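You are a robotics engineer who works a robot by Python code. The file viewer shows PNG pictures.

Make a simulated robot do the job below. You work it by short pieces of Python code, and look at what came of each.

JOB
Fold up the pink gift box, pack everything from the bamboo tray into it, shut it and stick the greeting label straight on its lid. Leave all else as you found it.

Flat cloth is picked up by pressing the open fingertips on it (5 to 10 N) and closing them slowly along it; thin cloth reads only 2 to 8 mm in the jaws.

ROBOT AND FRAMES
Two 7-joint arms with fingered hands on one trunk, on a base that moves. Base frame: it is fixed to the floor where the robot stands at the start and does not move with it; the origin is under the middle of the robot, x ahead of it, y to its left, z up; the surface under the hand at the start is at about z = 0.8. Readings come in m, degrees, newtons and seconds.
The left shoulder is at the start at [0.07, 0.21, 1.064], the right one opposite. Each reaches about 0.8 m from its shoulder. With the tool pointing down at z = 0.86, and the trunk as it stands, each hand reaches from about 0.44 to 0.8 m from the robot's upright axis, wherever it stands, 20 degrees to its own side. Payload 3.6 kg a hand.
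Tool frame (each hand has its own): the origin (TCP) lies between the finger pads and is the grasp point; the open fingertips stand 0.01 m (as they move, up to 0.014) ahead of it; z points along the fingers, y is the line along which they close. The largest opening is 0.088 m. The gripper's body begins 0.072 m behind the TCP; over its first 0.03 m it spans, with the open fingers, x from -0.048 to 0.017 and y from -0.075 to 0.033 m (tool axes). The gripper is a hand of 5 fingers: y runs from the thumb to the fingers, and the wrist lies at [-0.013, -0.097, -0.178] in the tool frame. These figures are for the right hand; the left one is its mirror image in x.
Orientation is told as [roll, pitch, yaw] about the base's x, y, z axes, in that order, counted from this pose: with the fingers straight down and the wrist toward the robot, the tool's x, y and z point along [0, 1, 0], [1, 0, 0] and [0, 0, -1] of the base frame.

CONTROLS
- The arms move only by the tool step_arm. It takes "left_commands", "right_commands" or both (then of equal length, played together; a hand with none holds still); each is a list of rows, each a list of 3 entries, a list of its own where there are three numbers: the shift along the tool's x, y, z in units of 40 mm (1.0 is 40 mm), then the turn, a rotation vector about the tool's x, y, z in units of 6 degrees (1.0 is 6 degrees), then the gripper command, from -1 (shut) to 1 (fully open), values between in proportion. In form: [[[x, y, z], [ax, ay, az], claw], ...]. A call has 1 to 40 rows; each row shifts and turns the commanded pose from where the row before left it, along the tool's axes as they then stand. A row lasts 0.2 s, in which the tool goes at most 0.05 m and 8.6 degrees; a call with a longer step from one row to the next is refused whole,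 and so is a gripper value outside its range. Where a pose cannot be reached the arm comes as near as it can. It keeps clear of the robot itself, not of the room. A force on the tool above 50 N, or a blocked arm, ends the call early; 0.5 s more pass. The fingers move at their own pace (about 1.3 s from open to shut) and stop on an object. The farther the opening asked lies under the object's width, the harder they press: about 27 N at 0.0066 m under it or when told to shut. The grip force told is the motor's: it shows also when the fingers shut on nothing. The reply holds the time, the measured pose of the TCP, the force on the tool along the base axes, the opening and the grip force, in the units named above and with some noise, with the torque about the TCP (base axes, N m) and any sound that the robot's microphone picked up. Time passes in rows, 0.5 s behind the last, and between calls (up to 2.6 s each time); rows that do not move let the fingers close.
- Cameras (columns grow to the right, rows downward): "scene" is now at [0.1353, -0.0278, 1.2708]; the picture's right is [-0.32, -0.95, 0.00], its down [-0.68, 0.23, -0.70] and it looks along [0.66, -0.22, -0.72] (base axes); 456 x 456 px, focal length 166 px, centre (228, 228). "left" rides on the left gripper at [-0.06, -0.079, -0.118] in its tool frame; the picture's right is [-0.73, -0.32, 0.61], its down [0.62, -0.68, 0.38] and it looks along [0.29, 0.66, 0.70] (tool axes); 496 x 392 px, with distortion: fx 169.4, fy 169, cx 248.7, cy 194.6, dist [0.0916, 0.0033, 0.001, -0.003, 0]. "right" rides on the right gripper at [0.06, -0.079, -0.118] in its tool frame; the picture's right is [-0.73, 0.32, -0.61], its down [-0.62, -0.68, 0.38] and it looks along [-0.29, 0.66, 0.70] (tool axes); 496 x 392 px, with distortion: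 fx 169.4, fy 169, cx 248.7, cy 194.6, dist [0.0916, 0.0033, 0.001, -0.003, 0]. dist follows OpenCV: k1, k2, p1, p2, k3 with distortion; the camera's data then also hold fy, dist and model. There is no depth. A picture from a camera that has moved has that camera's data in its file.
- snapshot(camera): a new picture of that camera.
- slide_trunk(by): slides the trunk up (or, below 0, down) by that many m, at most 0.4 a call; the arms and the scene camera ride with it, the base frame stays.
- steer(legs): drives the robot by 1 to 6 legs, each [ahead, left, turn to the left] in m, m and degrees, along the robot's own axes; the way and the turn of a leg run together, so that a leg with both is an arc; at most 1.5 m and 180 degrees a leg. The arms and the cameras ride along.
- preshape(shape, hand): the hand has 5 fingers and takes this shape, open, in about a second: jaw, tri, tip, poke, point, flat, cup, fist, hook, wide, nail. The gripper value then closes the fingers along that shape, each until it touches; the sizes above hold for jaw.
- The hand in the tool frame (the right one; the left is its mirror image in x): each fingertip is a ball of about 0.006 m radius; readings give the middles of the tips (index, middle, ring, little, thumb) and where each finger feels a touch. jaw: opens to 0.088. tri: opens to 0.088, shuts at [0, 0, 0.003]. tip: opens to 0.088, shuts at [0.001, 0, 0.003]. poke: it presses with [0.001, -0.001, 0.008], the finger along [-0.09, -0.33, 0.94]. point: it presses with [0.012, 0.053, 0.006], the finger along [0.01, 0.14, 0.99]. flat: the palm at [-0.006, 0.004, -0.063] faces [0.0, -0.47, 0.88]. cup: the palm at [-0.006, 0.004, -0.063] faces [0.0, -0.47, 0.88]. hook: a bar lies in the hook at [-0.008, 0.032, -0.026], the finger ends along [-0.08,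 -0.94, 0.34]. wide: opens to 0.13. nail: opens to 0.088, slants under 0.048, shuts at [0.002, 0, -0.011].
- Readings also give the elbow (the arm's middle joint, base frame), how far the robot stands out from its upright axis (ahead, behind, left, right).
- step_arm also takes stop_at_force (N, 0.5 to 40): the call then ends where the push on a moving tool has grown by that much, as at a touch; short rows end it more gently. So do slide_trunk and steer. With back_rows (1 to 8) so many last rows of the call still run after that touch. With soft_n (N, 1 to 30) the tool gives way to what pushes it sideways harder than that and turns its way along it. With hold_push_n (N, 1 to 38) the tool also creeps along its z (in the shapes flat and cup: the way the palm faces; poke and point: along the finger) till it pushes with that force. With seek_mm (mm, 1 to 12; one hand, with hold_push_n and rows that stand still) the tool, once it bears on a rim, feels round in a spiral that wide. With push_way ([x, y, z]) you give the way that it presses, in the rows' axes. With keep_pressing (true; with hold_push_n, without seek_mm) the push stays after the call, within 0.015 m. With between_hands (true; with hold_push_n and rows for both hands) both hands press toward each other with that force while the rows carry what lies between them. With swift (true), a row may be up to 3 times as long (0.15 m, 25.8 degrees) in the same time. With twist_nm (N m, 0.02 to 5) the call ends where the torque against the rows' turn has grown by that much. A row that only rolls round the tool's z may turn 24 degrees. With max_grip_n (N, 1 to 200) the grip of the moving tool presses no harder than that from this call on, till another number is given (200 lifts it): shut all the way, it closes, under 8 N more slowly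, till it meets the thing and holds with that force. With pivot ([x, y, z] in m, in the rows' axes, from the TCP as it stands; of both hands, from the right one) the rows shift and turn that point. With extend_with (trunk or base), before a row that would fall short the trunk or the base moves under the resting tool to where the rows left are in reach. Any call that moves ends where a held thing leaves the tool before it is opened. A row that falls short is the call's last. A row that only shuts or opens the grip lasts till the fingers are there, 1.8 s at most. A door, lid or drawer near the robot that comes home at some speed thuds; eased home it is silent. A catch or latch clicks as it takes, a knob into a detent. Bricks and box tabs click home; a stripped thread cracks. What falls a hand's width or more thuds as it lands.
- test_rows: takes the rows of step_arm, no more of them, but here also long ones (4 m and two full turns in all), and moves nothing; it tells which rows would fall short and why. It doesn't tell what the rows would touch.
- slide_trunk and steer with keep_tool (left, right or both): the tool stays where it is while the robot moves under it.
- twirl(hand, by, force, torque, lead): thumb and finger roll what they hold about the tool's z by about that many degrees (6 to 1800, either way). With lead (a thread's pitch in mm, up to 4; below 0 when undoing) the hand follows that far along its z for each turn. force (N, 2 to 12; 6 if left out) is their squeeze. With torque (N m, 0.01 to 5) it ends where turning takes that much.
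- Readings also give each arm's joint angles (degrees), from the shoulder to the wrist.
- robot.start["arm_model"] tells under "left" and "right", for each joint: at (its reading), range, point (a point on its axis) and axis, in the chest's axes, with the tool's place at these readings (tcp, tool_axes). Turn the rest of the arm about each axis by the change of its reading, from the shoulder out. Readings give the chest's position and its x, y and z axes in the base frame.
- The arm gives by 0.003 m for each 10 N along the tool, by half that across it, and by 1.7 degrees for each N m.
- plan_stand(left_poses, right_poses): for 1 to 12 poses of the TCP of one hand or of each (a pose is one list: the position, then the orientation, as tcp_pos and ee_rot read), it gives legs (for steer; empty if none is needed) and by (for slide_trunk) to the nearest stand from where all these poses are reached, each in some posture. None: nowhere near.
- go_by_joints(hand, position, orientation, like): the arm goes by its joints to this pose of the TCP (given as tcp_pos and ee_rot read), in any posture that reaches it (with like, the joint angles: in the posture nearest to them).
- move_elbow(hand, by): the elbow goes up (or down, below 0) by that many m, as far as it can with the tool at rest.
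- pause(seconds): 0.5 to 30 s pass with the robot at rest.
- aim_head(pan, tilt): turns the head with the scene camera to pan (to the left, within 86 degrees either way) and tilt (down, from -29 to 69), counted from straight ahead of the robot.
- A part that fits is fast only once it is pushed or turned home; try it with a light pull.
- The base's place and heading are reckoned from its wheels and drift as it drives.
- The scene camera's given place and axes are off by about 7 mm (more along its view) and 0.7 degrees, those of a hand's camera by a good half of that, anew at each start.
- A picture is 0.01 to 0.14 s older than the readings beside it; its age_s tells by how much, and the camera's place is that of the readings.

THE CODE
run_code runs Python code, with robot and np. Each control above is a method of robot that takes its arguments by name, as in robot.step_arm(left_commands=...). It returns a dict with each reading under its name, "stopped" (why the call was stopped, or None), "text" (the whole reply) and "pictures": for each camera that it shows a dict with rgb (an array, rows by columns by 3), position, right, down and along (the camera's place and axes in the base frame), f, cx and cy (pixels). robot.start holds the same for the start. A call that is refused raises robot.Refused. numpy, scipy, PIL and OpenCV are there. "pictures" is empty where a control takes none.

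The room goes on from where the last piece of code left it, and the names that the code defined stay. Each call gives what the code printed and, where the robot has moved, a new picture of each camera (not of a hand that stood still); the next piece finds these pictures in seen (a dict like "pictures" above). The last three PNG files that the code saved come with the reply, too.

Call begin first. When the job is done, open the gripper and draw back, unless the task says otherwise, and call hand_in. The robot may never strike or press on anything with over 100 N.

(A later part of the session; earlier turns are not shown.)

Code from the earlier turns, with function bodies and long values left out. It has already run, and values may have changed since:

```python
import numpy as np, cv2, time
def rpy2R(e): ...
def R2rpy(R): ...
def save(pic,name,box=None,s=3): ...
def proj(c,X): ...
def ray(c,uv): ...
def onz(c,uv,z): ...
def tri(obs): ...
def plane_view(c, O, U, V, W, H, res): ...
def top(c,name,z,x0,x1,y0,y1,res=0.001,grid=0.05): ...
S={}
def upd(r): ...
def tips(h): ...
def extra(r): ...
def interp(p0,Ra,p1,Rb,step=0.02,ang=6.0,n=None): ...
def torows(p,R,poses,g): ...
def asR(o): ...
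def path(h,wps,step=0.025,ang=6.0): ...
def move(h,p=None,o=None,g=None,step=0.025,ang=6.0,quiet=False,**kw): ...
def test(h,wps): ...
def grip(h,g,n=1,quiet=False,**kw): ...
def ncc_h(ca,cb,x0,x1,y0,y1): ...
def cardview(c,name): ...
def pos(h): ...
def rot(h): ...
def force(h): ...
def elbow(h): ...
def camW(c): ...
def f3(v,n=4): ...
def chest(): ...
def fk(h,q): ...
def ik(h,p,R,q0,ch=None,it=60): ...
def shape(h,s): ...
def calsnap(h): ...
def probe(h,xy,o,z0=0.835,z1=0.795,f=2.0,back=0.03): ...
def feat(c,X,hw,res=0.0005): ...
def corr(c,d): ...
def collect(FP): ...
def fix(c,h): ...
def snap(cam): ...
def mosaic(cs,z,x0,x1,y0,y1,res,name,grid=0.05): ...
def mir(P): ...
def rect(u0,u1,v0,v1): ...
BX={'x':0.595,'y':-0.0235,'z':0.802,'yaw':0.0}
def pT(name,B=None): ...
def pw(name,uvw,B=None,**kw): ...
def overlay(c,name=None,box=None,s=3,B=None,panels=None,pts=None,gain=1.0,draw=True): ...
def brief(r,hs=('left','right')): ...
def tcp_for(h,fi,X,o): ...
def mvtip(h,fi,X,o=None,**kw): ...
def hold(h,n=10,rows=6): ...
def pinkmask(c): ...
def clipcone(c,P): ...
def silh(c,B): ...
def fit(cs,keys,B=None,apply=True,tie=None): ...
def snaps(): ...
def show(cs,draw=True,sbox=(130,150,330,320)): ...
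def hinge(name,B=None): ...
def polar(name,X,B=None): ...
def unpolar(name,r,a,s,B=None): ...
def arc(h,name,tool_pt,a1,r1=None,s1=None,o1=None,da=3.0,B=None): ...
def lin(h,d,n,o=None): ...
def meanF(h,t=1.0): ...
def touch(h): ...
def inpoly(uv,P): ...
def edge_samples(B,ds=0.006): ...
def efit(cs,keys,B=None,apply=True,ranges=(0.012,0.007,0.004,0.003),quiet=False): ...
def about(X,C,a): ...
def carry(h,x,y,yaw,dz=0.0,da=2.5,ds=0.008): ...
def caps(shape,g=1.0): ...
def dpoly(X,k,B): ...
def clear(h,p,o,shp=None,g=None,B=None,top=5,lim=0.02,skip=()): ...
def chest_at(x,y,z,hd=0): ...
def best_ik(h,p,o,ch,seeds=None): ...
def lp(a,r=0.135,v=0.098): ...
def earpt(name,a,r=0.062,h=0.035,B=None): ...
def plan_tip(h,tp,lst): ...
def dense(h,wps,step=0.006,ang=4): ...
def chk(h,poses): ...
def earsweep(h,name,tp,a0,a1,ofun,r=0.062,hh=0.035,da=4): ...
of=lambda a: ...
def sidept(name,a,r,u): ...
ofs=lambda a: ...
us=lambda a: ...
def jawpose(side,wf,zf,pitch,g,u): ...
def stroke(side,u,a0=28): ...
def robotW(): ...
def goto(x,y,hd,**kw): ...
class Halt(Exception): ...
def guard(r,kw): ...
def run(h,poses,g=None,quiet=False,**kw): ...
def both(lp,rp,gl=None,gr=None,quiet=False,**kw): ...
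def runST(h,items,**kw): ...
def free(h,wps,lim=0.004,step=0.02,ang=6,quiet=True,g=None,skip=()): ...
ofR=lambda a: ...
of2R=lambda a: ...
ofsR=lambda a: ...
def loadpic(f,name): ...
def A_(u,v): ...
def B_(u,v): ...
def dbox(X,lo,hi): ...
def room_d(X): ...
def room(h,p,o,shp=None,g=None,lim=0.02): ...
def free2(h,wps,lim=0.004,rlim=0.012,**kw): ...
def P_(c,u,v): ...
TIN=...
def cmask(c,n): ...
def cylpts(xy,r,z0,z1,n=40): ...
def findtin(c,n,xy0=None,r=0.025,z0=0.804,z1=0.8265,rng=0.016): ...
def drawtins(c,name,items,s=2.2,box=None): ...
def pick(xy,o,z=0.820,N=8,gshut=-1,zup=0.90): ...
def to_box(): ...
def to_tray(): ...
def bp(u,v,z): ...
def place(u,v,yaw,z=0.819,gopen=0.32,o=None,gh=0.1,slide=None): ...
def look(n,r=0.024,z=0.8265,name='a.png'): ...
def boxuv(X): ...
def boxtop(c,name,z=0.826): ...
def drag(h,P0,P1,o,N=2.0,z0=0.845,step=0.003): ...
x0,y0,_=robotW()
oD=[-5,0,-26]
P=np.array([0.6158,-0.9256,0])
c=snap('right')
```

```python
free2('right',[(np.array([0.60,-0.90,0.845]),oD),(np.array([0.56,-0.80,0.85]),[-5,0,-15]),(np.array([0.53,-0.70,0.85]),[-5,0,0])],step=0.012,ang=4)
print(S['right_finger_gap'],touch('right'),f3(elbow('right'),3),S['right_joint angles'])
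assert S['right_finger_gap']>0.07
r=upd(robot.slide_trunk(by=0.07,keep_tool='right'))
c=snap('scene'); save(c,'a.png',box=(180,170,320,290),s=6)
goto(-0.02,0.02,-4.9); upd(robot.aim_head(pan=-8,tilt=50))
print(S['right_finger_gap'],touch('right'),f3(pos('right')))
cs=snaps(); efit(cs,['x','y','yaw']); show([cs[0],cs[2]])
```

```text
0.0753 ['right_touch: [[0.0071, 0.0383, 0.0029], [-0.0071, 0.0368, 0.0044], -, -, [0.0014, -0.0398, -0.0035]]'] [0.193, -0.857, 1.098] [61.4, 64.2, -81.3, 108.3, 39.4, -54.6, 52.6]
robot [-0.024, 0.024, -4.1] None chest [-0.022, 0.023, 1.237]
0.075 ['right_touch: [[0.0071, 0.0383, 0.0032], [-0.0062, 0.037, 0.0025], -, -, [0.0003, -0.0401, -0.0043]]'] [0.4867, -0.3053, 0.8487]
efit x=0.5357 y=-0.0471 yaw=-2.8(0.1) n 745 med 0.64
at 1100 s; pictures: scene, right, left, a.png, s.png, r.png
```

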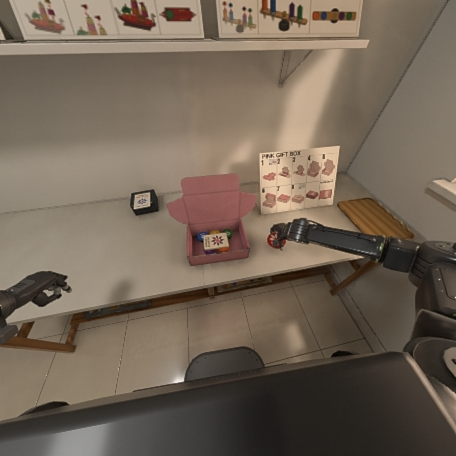

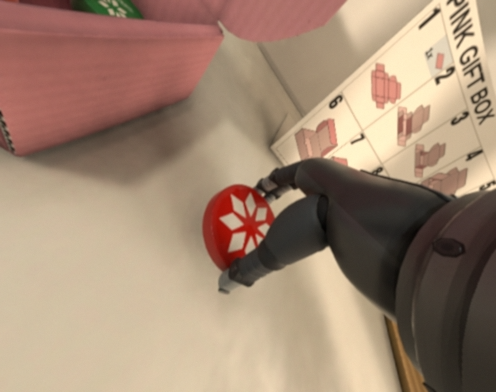

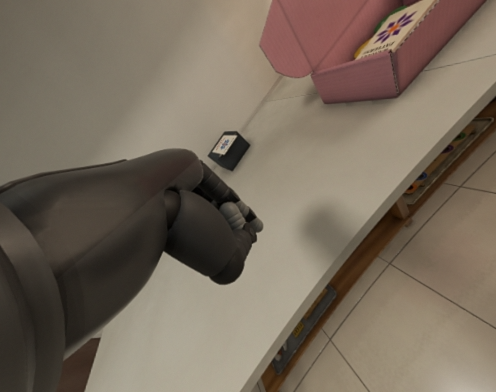

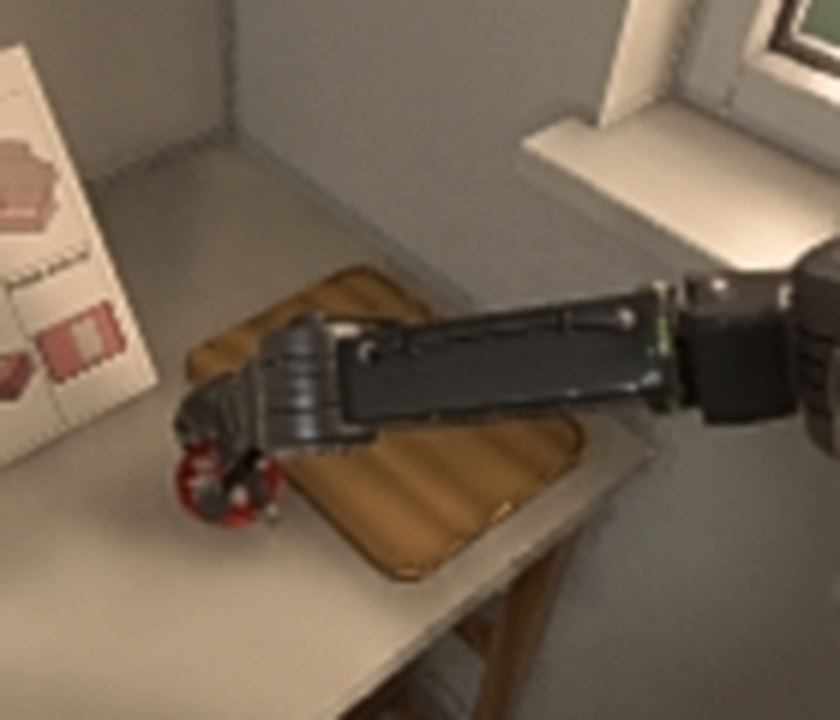

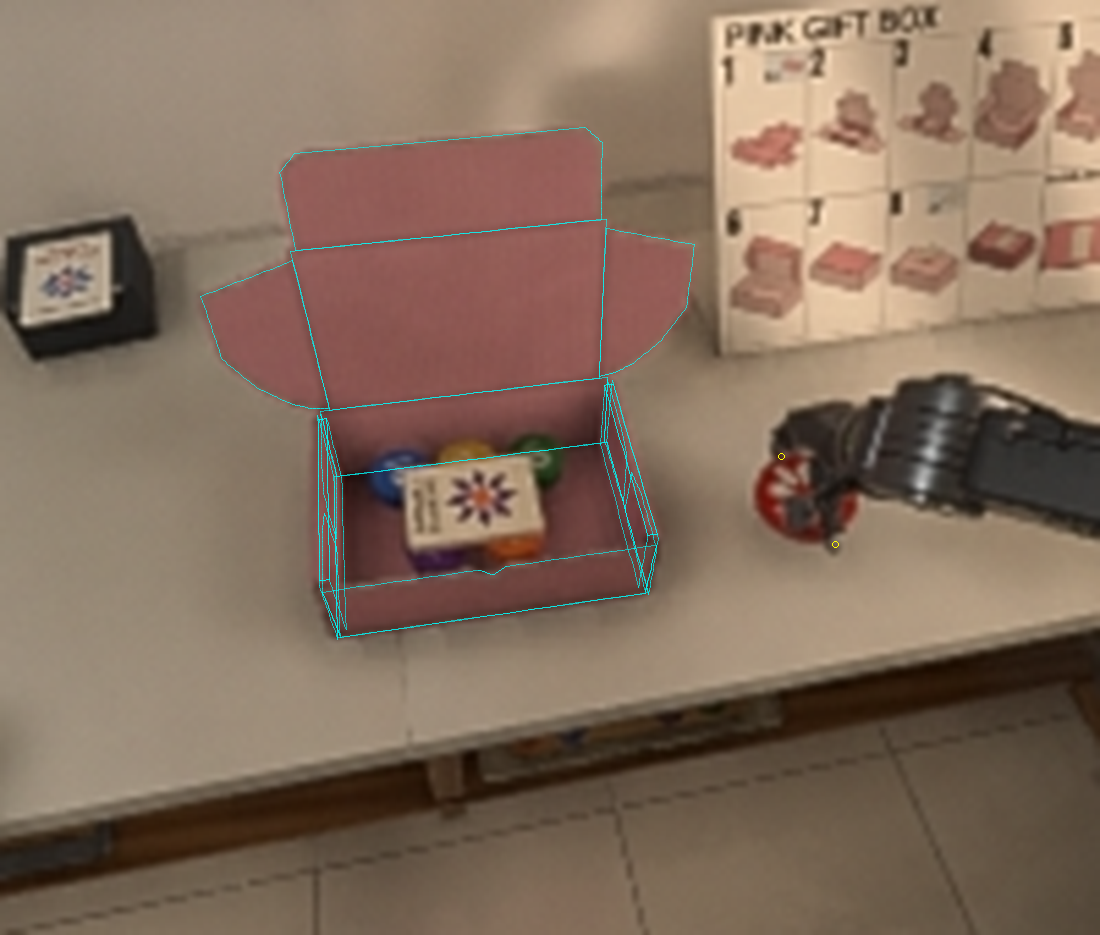

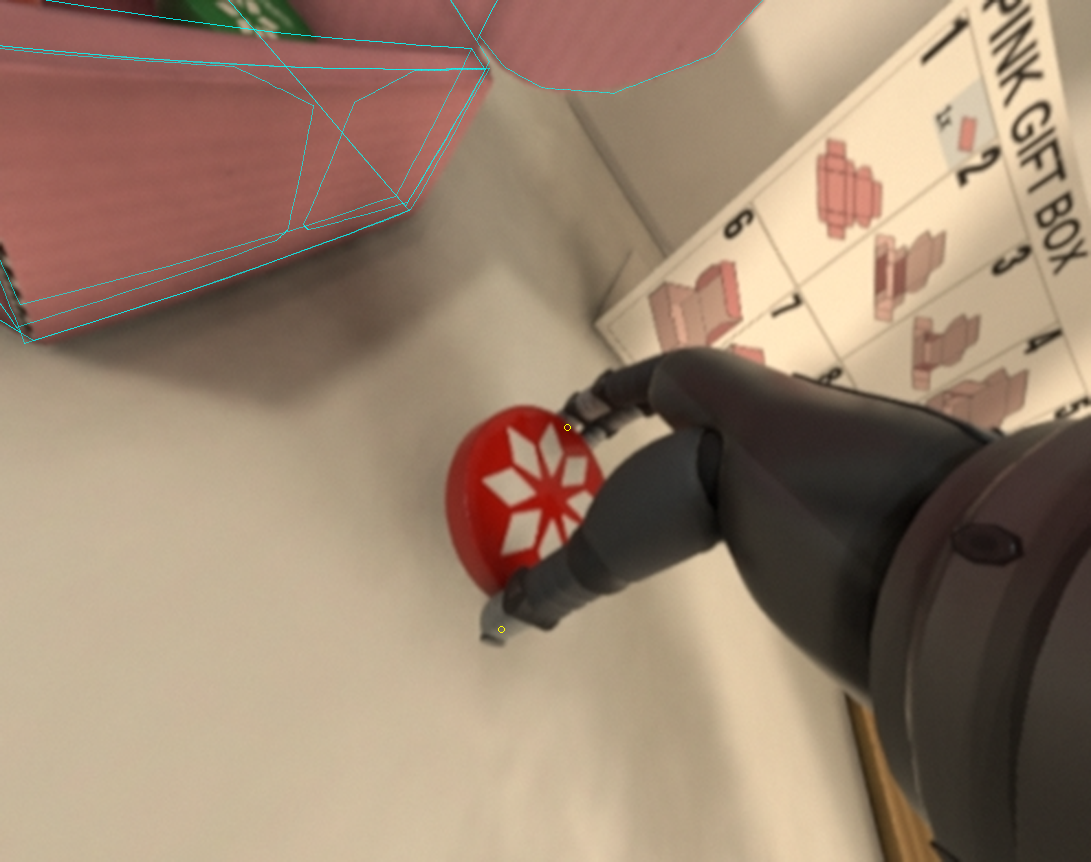

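```python
oP=[-5,0,BX['yaw']+10]
free2('right',[(np.array([0.50,-0.28,0.905]),oP),(bp(0.002,-0.10,0.908),oP),(bp(0.008,0.003,0.905),oP),(bp(0.011,0.003,0.857),oP)],g=None,step=0.014)
print(S['right_finger_gap'])
r=move('right',bp(0.011,0.003,0.838),oP,step=0.002,stop_at_force=1.5)
r=grip('right',1.0,4)
move('right',pos('right')+[-0.001,0,0.02],None,step=0.004,quiet=True)
move('right',bp(-0.003,0.0,0.93),None,step=0.015,quiet=True)
move('right',bp(0.0,-0.06,0.935),None,step=0.02,quiet=True)
cs=snaps(); efit(cs,['x','y','yaw']); boxtop(cs[2],'b.png',z=0.844)
```

```text
0.075
R p [0.5475, -0.0427, 0.8456] r [-5.1, 0.2, 7.4] F [0.4, -0.4, 0.0] gap 0.0749 q [60, 20, -87, 82, 28, -63, 63] el [0.29, -0.29, 1.09]
   >> ['right_touch: [[0.0068, 0.0373, 0.0028], [-0.0053, 0.0372, 0.0032], -, -, [0.0002, -0.0408, -0.0038]]', "stopped in row 9 (right hand): the force on the tool changed by as much as was asked; the commanded pose now lies on the row's line, as far along as the tool got"]
R p [0.5476, -0.0426, 0.8455] r [-5.1, 0.3, 7.4] F [0.4, 0.3, -0.2] gap 0.08 q [60, 20, -87, 82, 28, -63, 63] el [0.29, -0.29, 1.09]
   >> ['left_mean force: [0.02, 0.06, 0.01]', 'right_mean force: [0.15, -0.01, 0.01]']
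efit x=0.5373 y=-0.0469 yaw=-2.7(0.1) n 765 med 0.62
at 1119 s; pictures: scene, right, b.png
```

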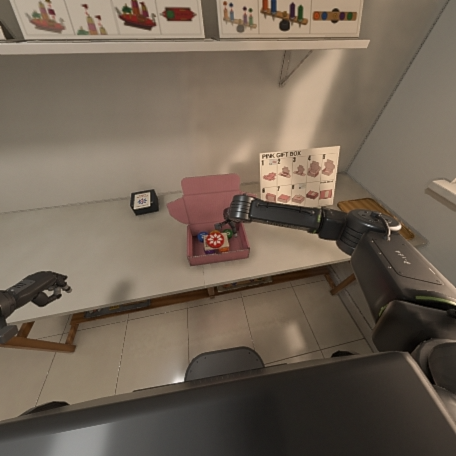

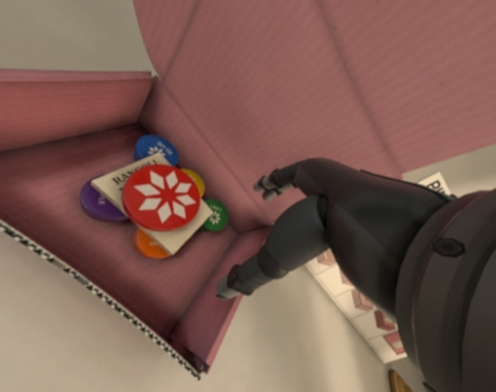

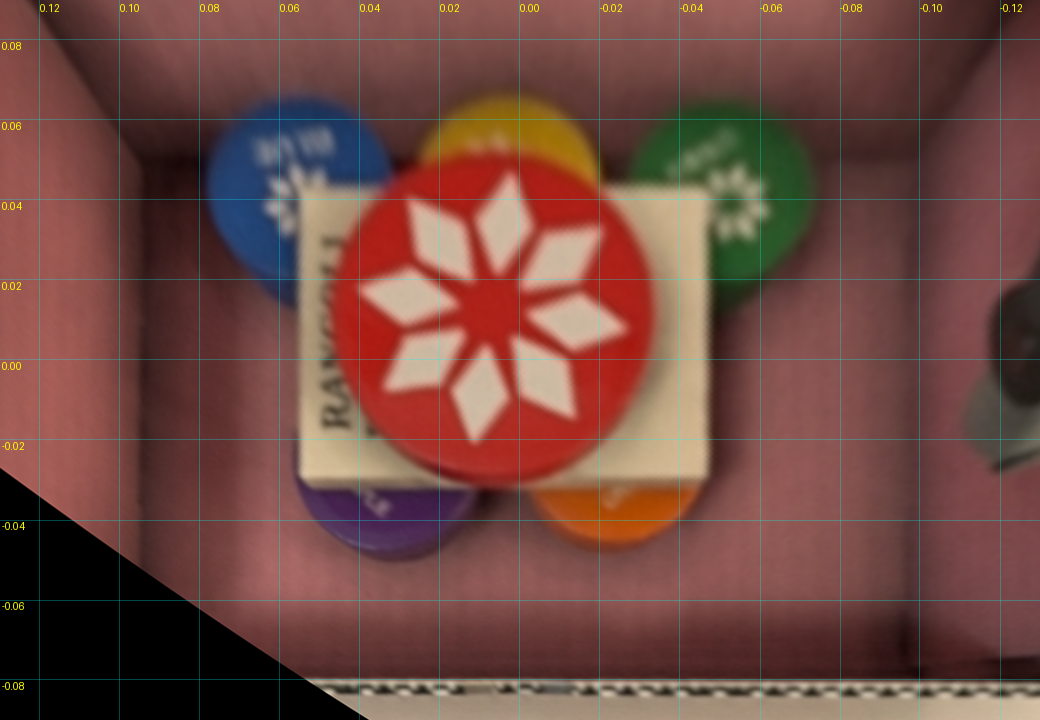

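```python
free2('right',[(bp(-0.03,-0.10,0.97),[0,-10,10]),(np.array([0.43,-0.20,1.02]),[0,-25,15])])
goto(-0.04,-0.045,-3.0)
r=upd(robot.slide_trunk(by=0.06)); upd(robot.aim_head(pan=0,tilt=45))
r=shape('right','flat'); print(S['right_fingertips'],S['right_joint angles'],f3(pos('right')),f3(pos('left')))
free2('left',[(np.array([0.52,0.26,0.98]),[0,-10,-25])])
cs=snaps(); efit(cs,['x','y','yaw','B','lid','F']); show(cs)
```

```text
robot [-0.042, -0.048, -3.3] None chest [-0.039, -0.048, 1.238]
[[0.0095, 0.0791, -0.0195], [-0.0087, 0.0853, -0.011], [-0.0267, 0.0735, -0.0138], [-0.0456, 0.0547, -0.0215], [0.0424, 0.0426, -0.0373]] [56.4, 75.1, -76.7, 138.3, 12.3, -46.8, 71.4] [0.4149, -0.2613, 1.0801] [0.3373, 0.3252, 1.0383]
efit x=0.5360 y=-0.0480 yaw=-3.1(0.1) B=86.2(0.4) lid=-0.3(0.6) F=88.6(0.2) n 998 med 0.6
at 1132 s; pictures: scene, right, left, s.png, l.png, r.png
```

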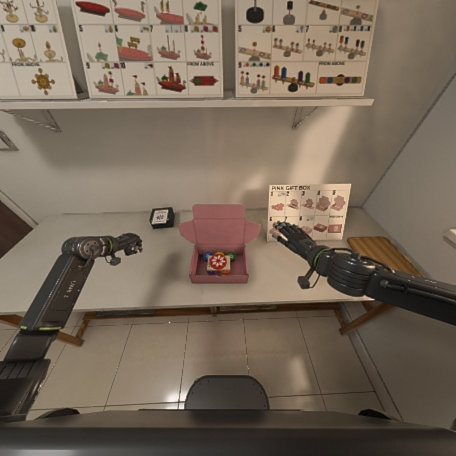

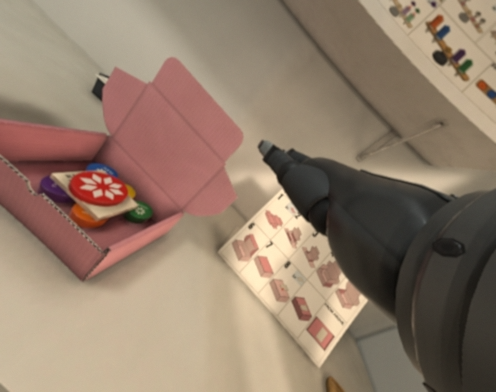

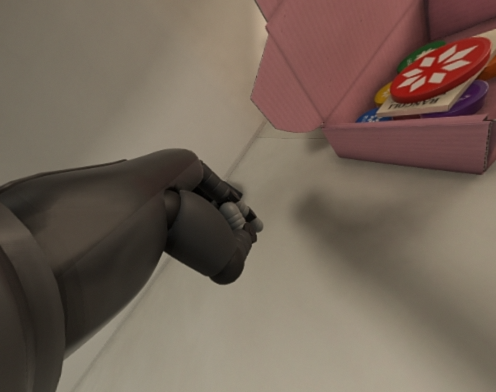

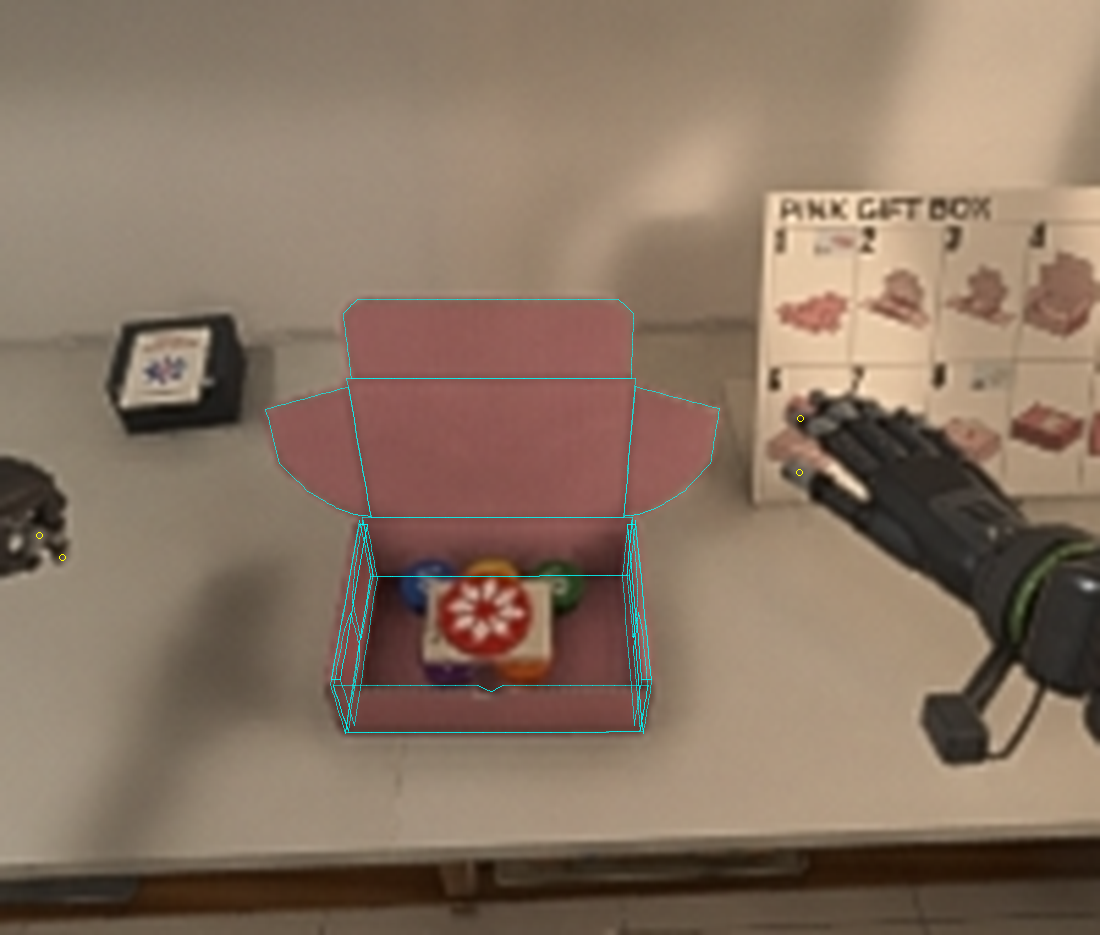

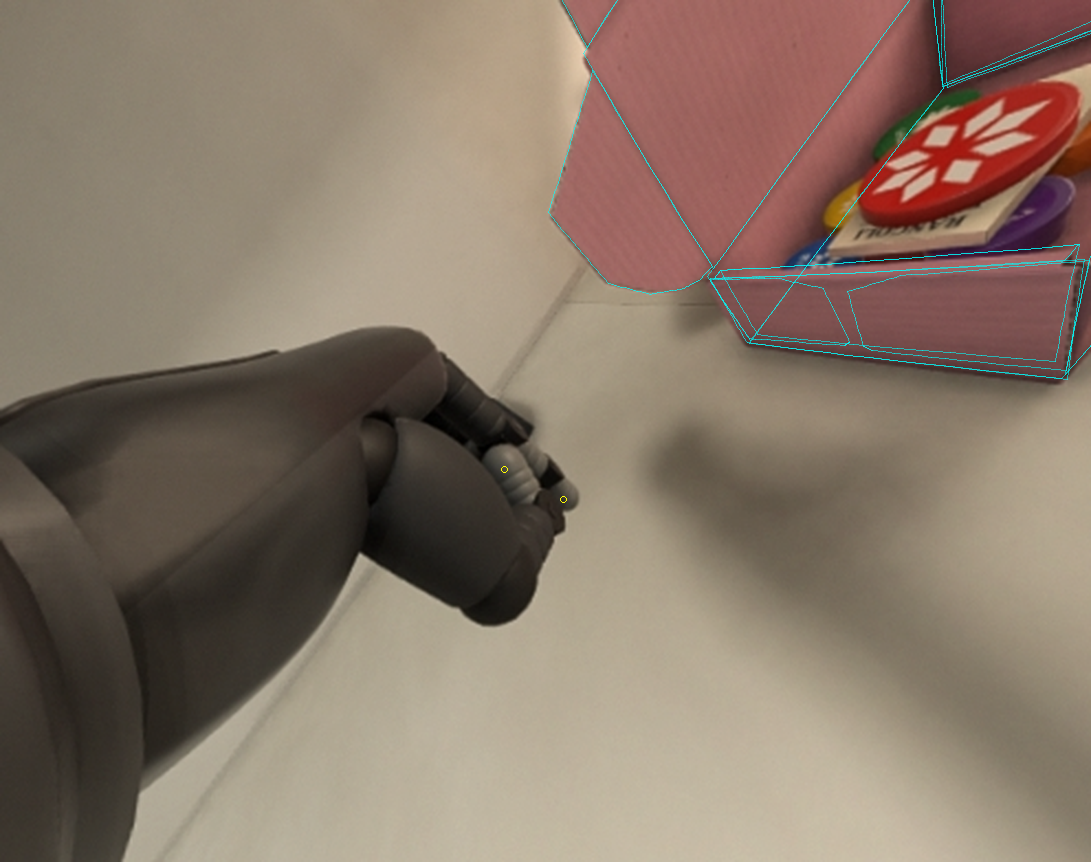

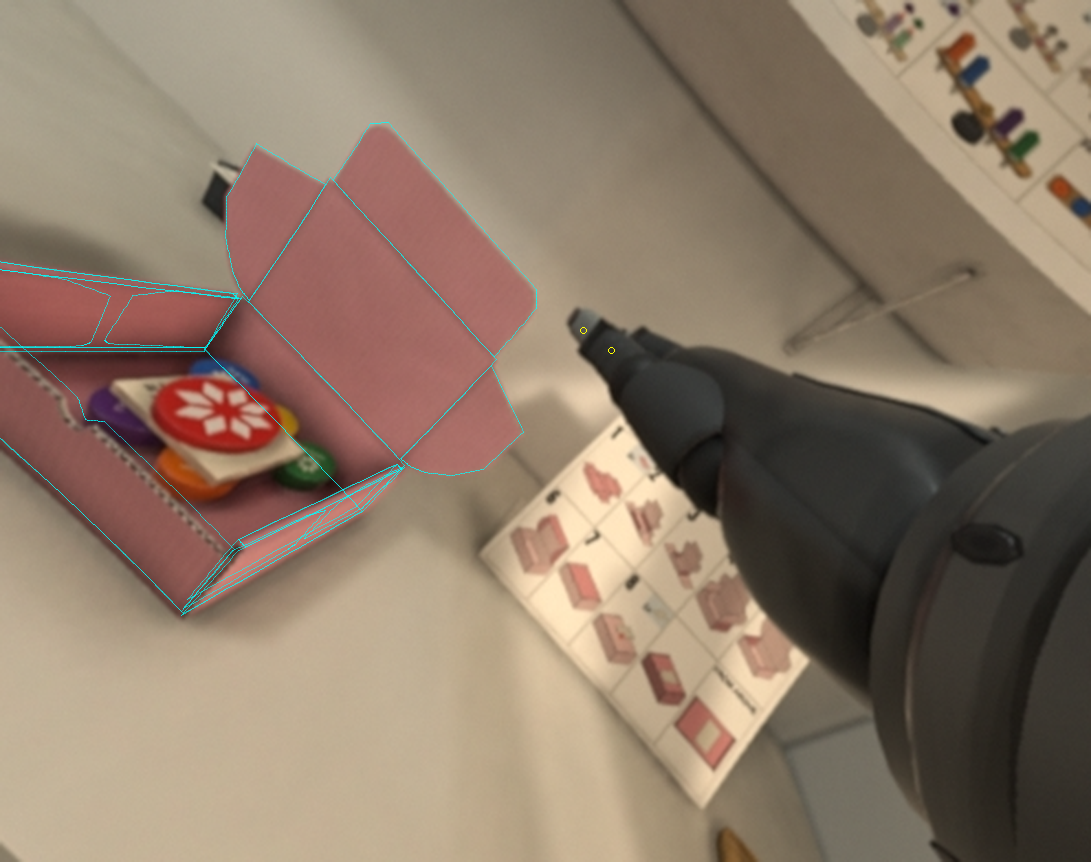

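```python
BX.update(F=85.5,B=85.6,lid=0.3)
def nrm(v): v=np.asarray(v,float); return v/np.linalg.norm(v)
ea=np.array([0,0.883,0.469]); en=np.array([0,-0.469,0.883]); ex=np.array([1.,0,0])
def fframe(h):
    sx=np.array([1 if h=='right' else -1,1,1])
    fa=nrm(ea+0.22*en); fn=en-0.22*ea+0.2*ex; fn=nrm(fn-fa*(fn@fa)); tipc=np.array([-0.0087,0.0853,-0.011])
    return fa*sx,fn*sx,tipc*sx
def fpose(h,X,al,n,back=0.025):
    fa,fn,tc=fframe(h); n=nrm(n); al=nrm(al-n*(np.dot(al,n)))
    R=np.c_[al,n,np.cross(al,n)]@np.c_[fa,fn,np.cross(fa,fn)].T
    return np.asarray(X)-R@(tc-back*fa+0.007*fn),R
_caps0=caps
def caps(shape,g=1.0):
    if shape!='flat': return _caps0(shape,g)
    C={k:v for k,v in _caps0('jaw',1).items() if not k.startswith(('f0','f1','f2','f3','th'))}
    T=[[0.0095,0.0791,-0.0195],[-0.0087,0.0853,-0.011],[-0.0267,0.0735,-0.0138],[-0.0456,0.0547,-0.0215]]
    for k,x in enumerate((0.006,-0.009,-0.023,-0.037)): C['f%d_0'%k]=([x,.02,-.068],T[k],0.007)
    C['th0']=([.008,-.02,-.08],[.028,.012,-.055],.012); C['th1']=([.028,.012,-.055],[.0424,.0426,-.0373],.008); return C
def BUV():
    R,t=pT('base'); return R[:,0],R[:,1],np.array([0,0,1.])
def tuckpose(lid,tk,tau,dz=0.0,v=-0.01,yaw=12):
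    U,V,Z=BUV(); t=np.radians(tau); X=pw('tuck',[0.383,v,-0.002],lid=lid,tuck=tk)+dz*Z
    n=-Z*np.cos(t)-U*np.sin(t); al=(U*np.cos(t)-Z*np.sin(t))*np.cos(np.radians(yaw))+V*np.sin(np.radians(yaw))
    return fpose('right',X,al,n,back=0.028)
p1,R1=tuckpose(0.3,0,28,0.035); p2,R2=tuckpose(0.3,0,28,0.003)
print(f3(p1),f3(R2rpy(R1),1),clear('right',p2,R2))
TK=[tuckpose(0.3+8*f,5*f,28,0.003*(1-f)) for f in np.linspace(0,1,9)[1:]]+[tuckpose(8.3-4*f,5+20*f,28-22*f,-0.002*f) for f in np.linspace(0,1,11)[1:]]
TK2=[tuckpose(4.3-1*f,25+70*f,6-22*f**0.7,-0.002) for f in np.linspace(0,1,29)[1:]]
free2('right',[(np.array([0.46,-0.17,1.13]),R1),(p1,R1),(p2,R2)],lim=-0.001)
chk('right',TK+TK2)
r=run('right',TK[:8]); r=run('right',TK[8:])
cs=snaps(); BX.update(lid=4,tuck=25); efit(cs,['x','y','yaw','B','lid','tuck']); show(cs,sbox=(130,150,330,320))
```

```text
[0.5851, -0.0705, 1.105] [-4.3, -12.9, 13.6] [(-1, 'f3_0', 'tuck')]
Traceback (most recent call last):
  File "code134", line 29, in <module>
    free2('right',[(np.array([0.46,-0.17,1.13]),R1),(p1,R1),(p2,R2)],lim=-0.001)
    ~~~~~^^^^^^^^^^^^^^^^^^^^^^^^^^^^^^^^^^^^^^^^^^^^^^^^^^^^^^^^^^^^^^^^^^^^^^^
  File "code101", line 22, in free2
    return free(h,wps,lim,**kw)
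  File "code66", line 5, in free
    if bad: raise Halt('clearance '+str(bad[:6]))
            ^^^^^^^^^^^^^^^^^^^^^^^^^^^^^^^^^^^^^
Halt: clearance [(39, (-1, 'f3_0', 'tuck'))]
at 1132 s; pictures: none, as the robot has not moved
```

```python
def tuckpose(lid,tk,tau,dz=0.0,v=-0.015,yaw=4):
    U,V,Z=BUV(); t=np.radians(tau); X=pw('tuck',[0.383,v,-0.002],lid=lid,tuck=tk)+dz*Z
    n=-Z*np.cos(t)-U*np.sin(t); al=(U*np.cos(t)-Z*np.sin(t))*np.cos(np.radians(yaw))+V*np.sin(np.radians(yaw))
    return fpose('right',X,al,n,back=0.022)
p1,R1=tuckpose(0.3,0,28,0.035); p2,R2=tuckpose(0.3,0,28,0.004)
print(f3(p1),f3(R2rpy(R1),1),clear('right',p2,R2))
TK=[tuckpose(0.3+8*f,5*f,28,0.004*(1-f)) for f in np.linspace(0,1,9)[1:]]+[tuckpose(8.3-4*f,5+20*f,28-22*f,-0.002*f) for f in np.linspace(0,1,11)[1:]]
TK2=[tuckpose(4.3-1*f,25+70*f,6-22*f**0.7,-0.002) for f in np.linspace(0,1,29)[1:]]
free2('right',[(np.array([0.46,-0.17,1.13]),R1),(p1,R1),(p2,R2)],lim=-0.002)
chk('right',TK+TK2)
r=run('right',TK[:8]); r=run('right',TK[8:])
cs=snaps(); BX.update(lid=4,tuck=25); efit(cs,['x','y','yaw','B','lid','tuck']); show(cs,sbox=(130,150,330,320))
```

```text
[0.5788, -0.0715, 1.1083] [-8.1, -12.0, 7.3] [(1, 'f3_0', 'tuck')]
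every row is in reach
R p [0.5399, -0.0704, 1.0739] r [-8.1, -11.9, 7.4] F [-0.2, 0.0, 0.0] gap 0.0804 q [95, 17, -109, 98, 40, -70, 87] el [0.31, -0.34, 1.31]
R p [0.5502, -0.0689, 1.0461] r [-12.5, -33.8, 9.2] F [-0.3, -0.2, -0.1] gap 0.0804 q [89, 14, -117, 101, 8, -80, 104] el [0.32, -0.33, 1.27]
efit x=0.5347 y=-0.0469 yaw=-3.1(0.1) B=85.0(0.4) lid=1.7(0.6) tuck=19.2(1.9) n 640 med 0.67
at 1141 s; pictures: scene, right, s.png, l.png, r.png
```

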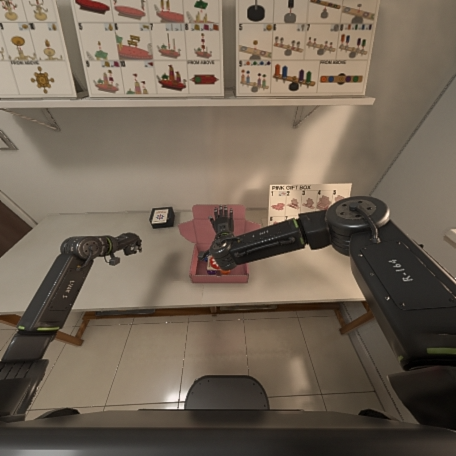

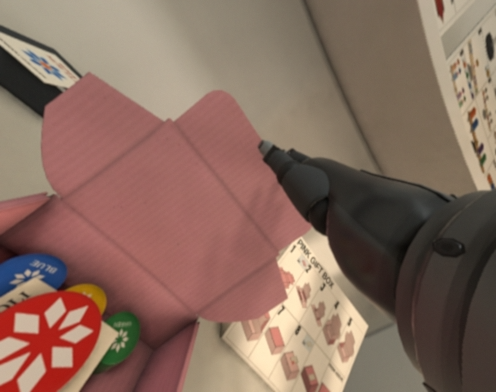

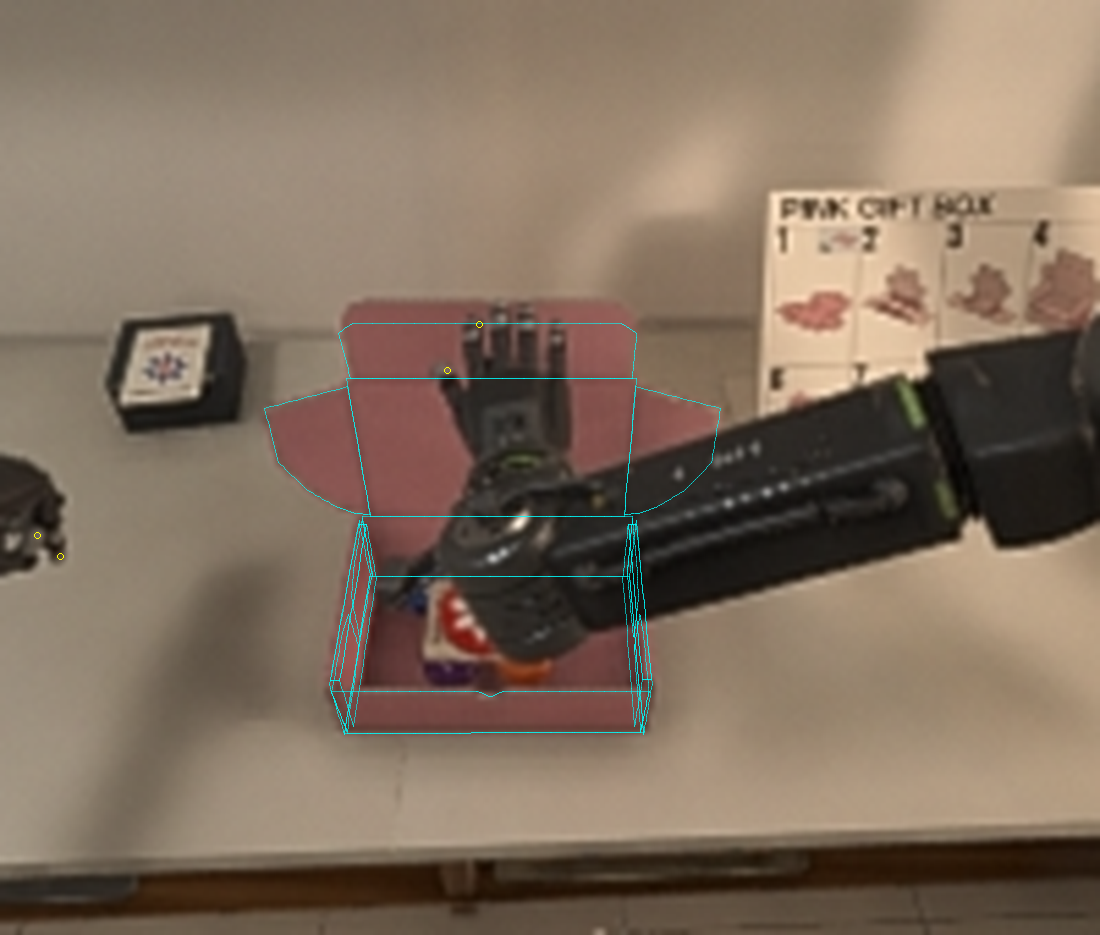

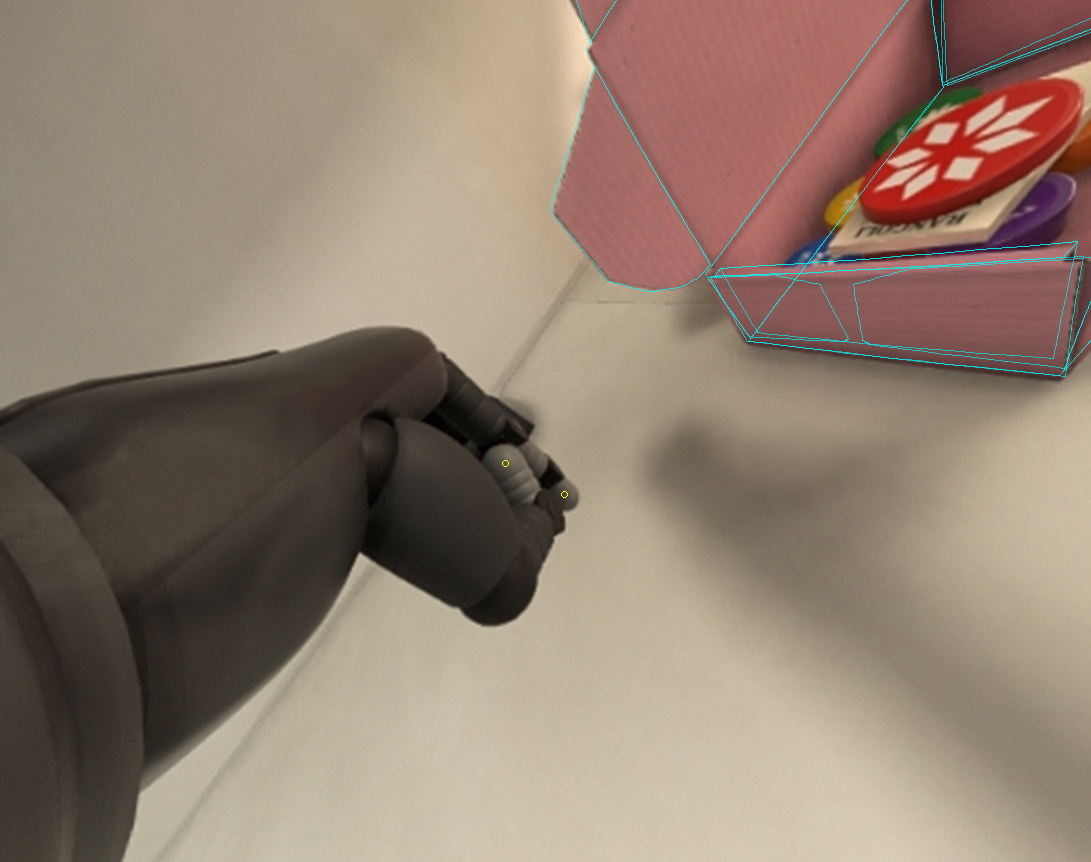

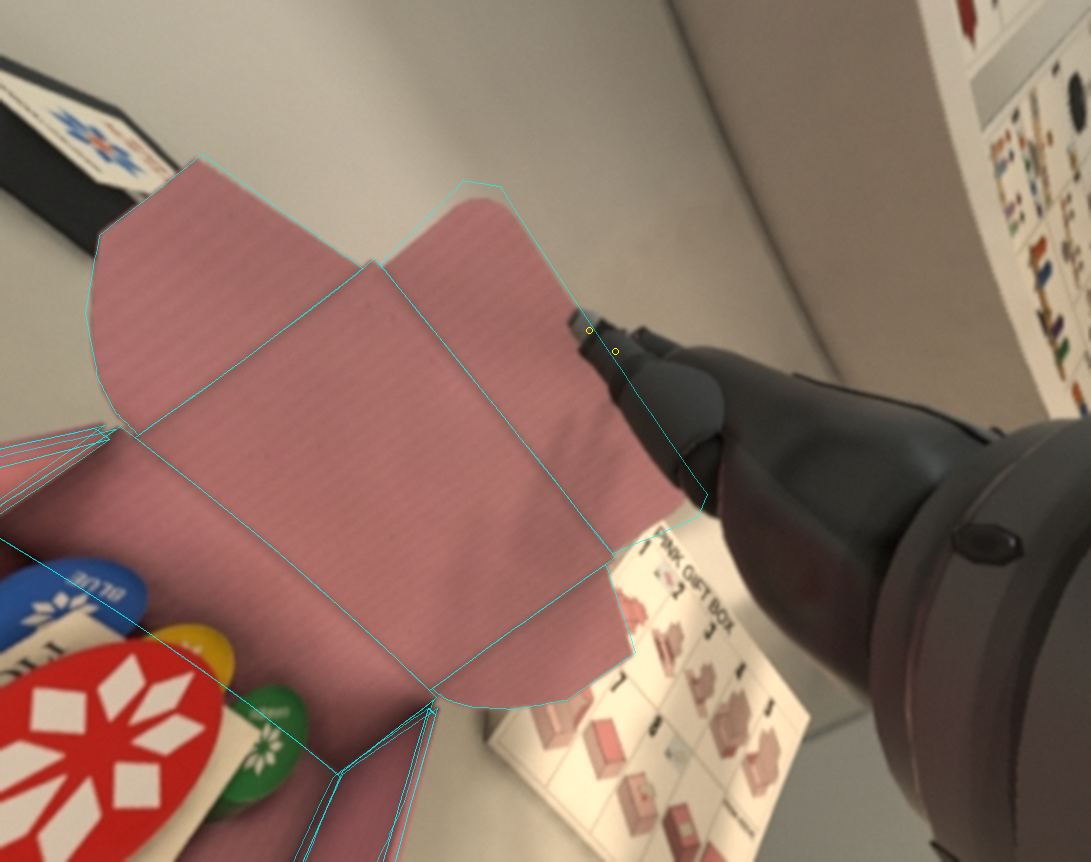

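```python
BX.update(lid=0.3,tuck=0,B=85.6)
free2('left',[(np.array([0.56,0.24,1.10]),[-15,-25,-35])])
def tuckpose(lid,tk,tau,dz=0.0,v=-0.015,yaw=4,back=0.022):
    U,V,Z=BUV(); t=np.radians(tau); X=pw('tuck',[0.383,v,-0.002],lid=lid,tuck=tk)+dz*Z
    n=-Z*np.cos(t)-U*np.sin(t); al=(U*np.cos(t)-Z*np.sin(t))*np.cos(np.radians(yaw))+V*np.sin(np.radians(yaw))
    return fpose('right',X,al,n,back=back)
free2('right',[(pos('right')+[-0.01,0,0.04],None),tuckpose(0.3,0,20,0.035,back=0.03),tuckpose(0.3,0,20,0.012,back=0.03)],lim=-0.002)
p,R=tuckpose(0.3,0,20,-0.02,back=0.03)
r=move('right',p,R,step=0.0015,stop_at_force=1.0)
print('dz',pos('right')-tuckpose(0.3,0,20,0,back=0.03)[0], f3(tips('right')))
cs=snaps(); efit(cs,['x','y','yaw','B','lid','tuck']); show(cs,sbox=(130,150,330,320))
```

```text
R p [0.5889, -0.07, 1.0559] r [-9.4, -20.0, 7.7] F [0.5, 1.2, 3.6] gap 0.0002 q [96, 12, -117, 89, 31, -62, 94] el [0.32, -0.32, 1.31]
   >> ['right_touch: [[0.0103, 0.0609, -0.0328], -, -, -, -]', "stopped in row 17 (right hand): the force on the tool changed by as much as was asked; the commanded pose now lies on the row's line, as far along as the tool got"]
dz [-0.00142548  0.00051948 -0.00687493] [[0.6565, -0.0474, 1.1028], [0.6663, -0.0662, 1.1013], [0.6592, -0.0838, 1.1063], [0.64, -0.1036, 1.1127], [0.6171, -0.0255, 1.1036]]
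efit x=0.5376 y=-0.0480 yaw=-3.0(0.1) B=87.2(0.3) lid=-0.0(0.4) tuck=1.1(0.8) n 856 med 0.61
at 1149 s; pictures: scene, right, left, s.png, l.png, r.png
```

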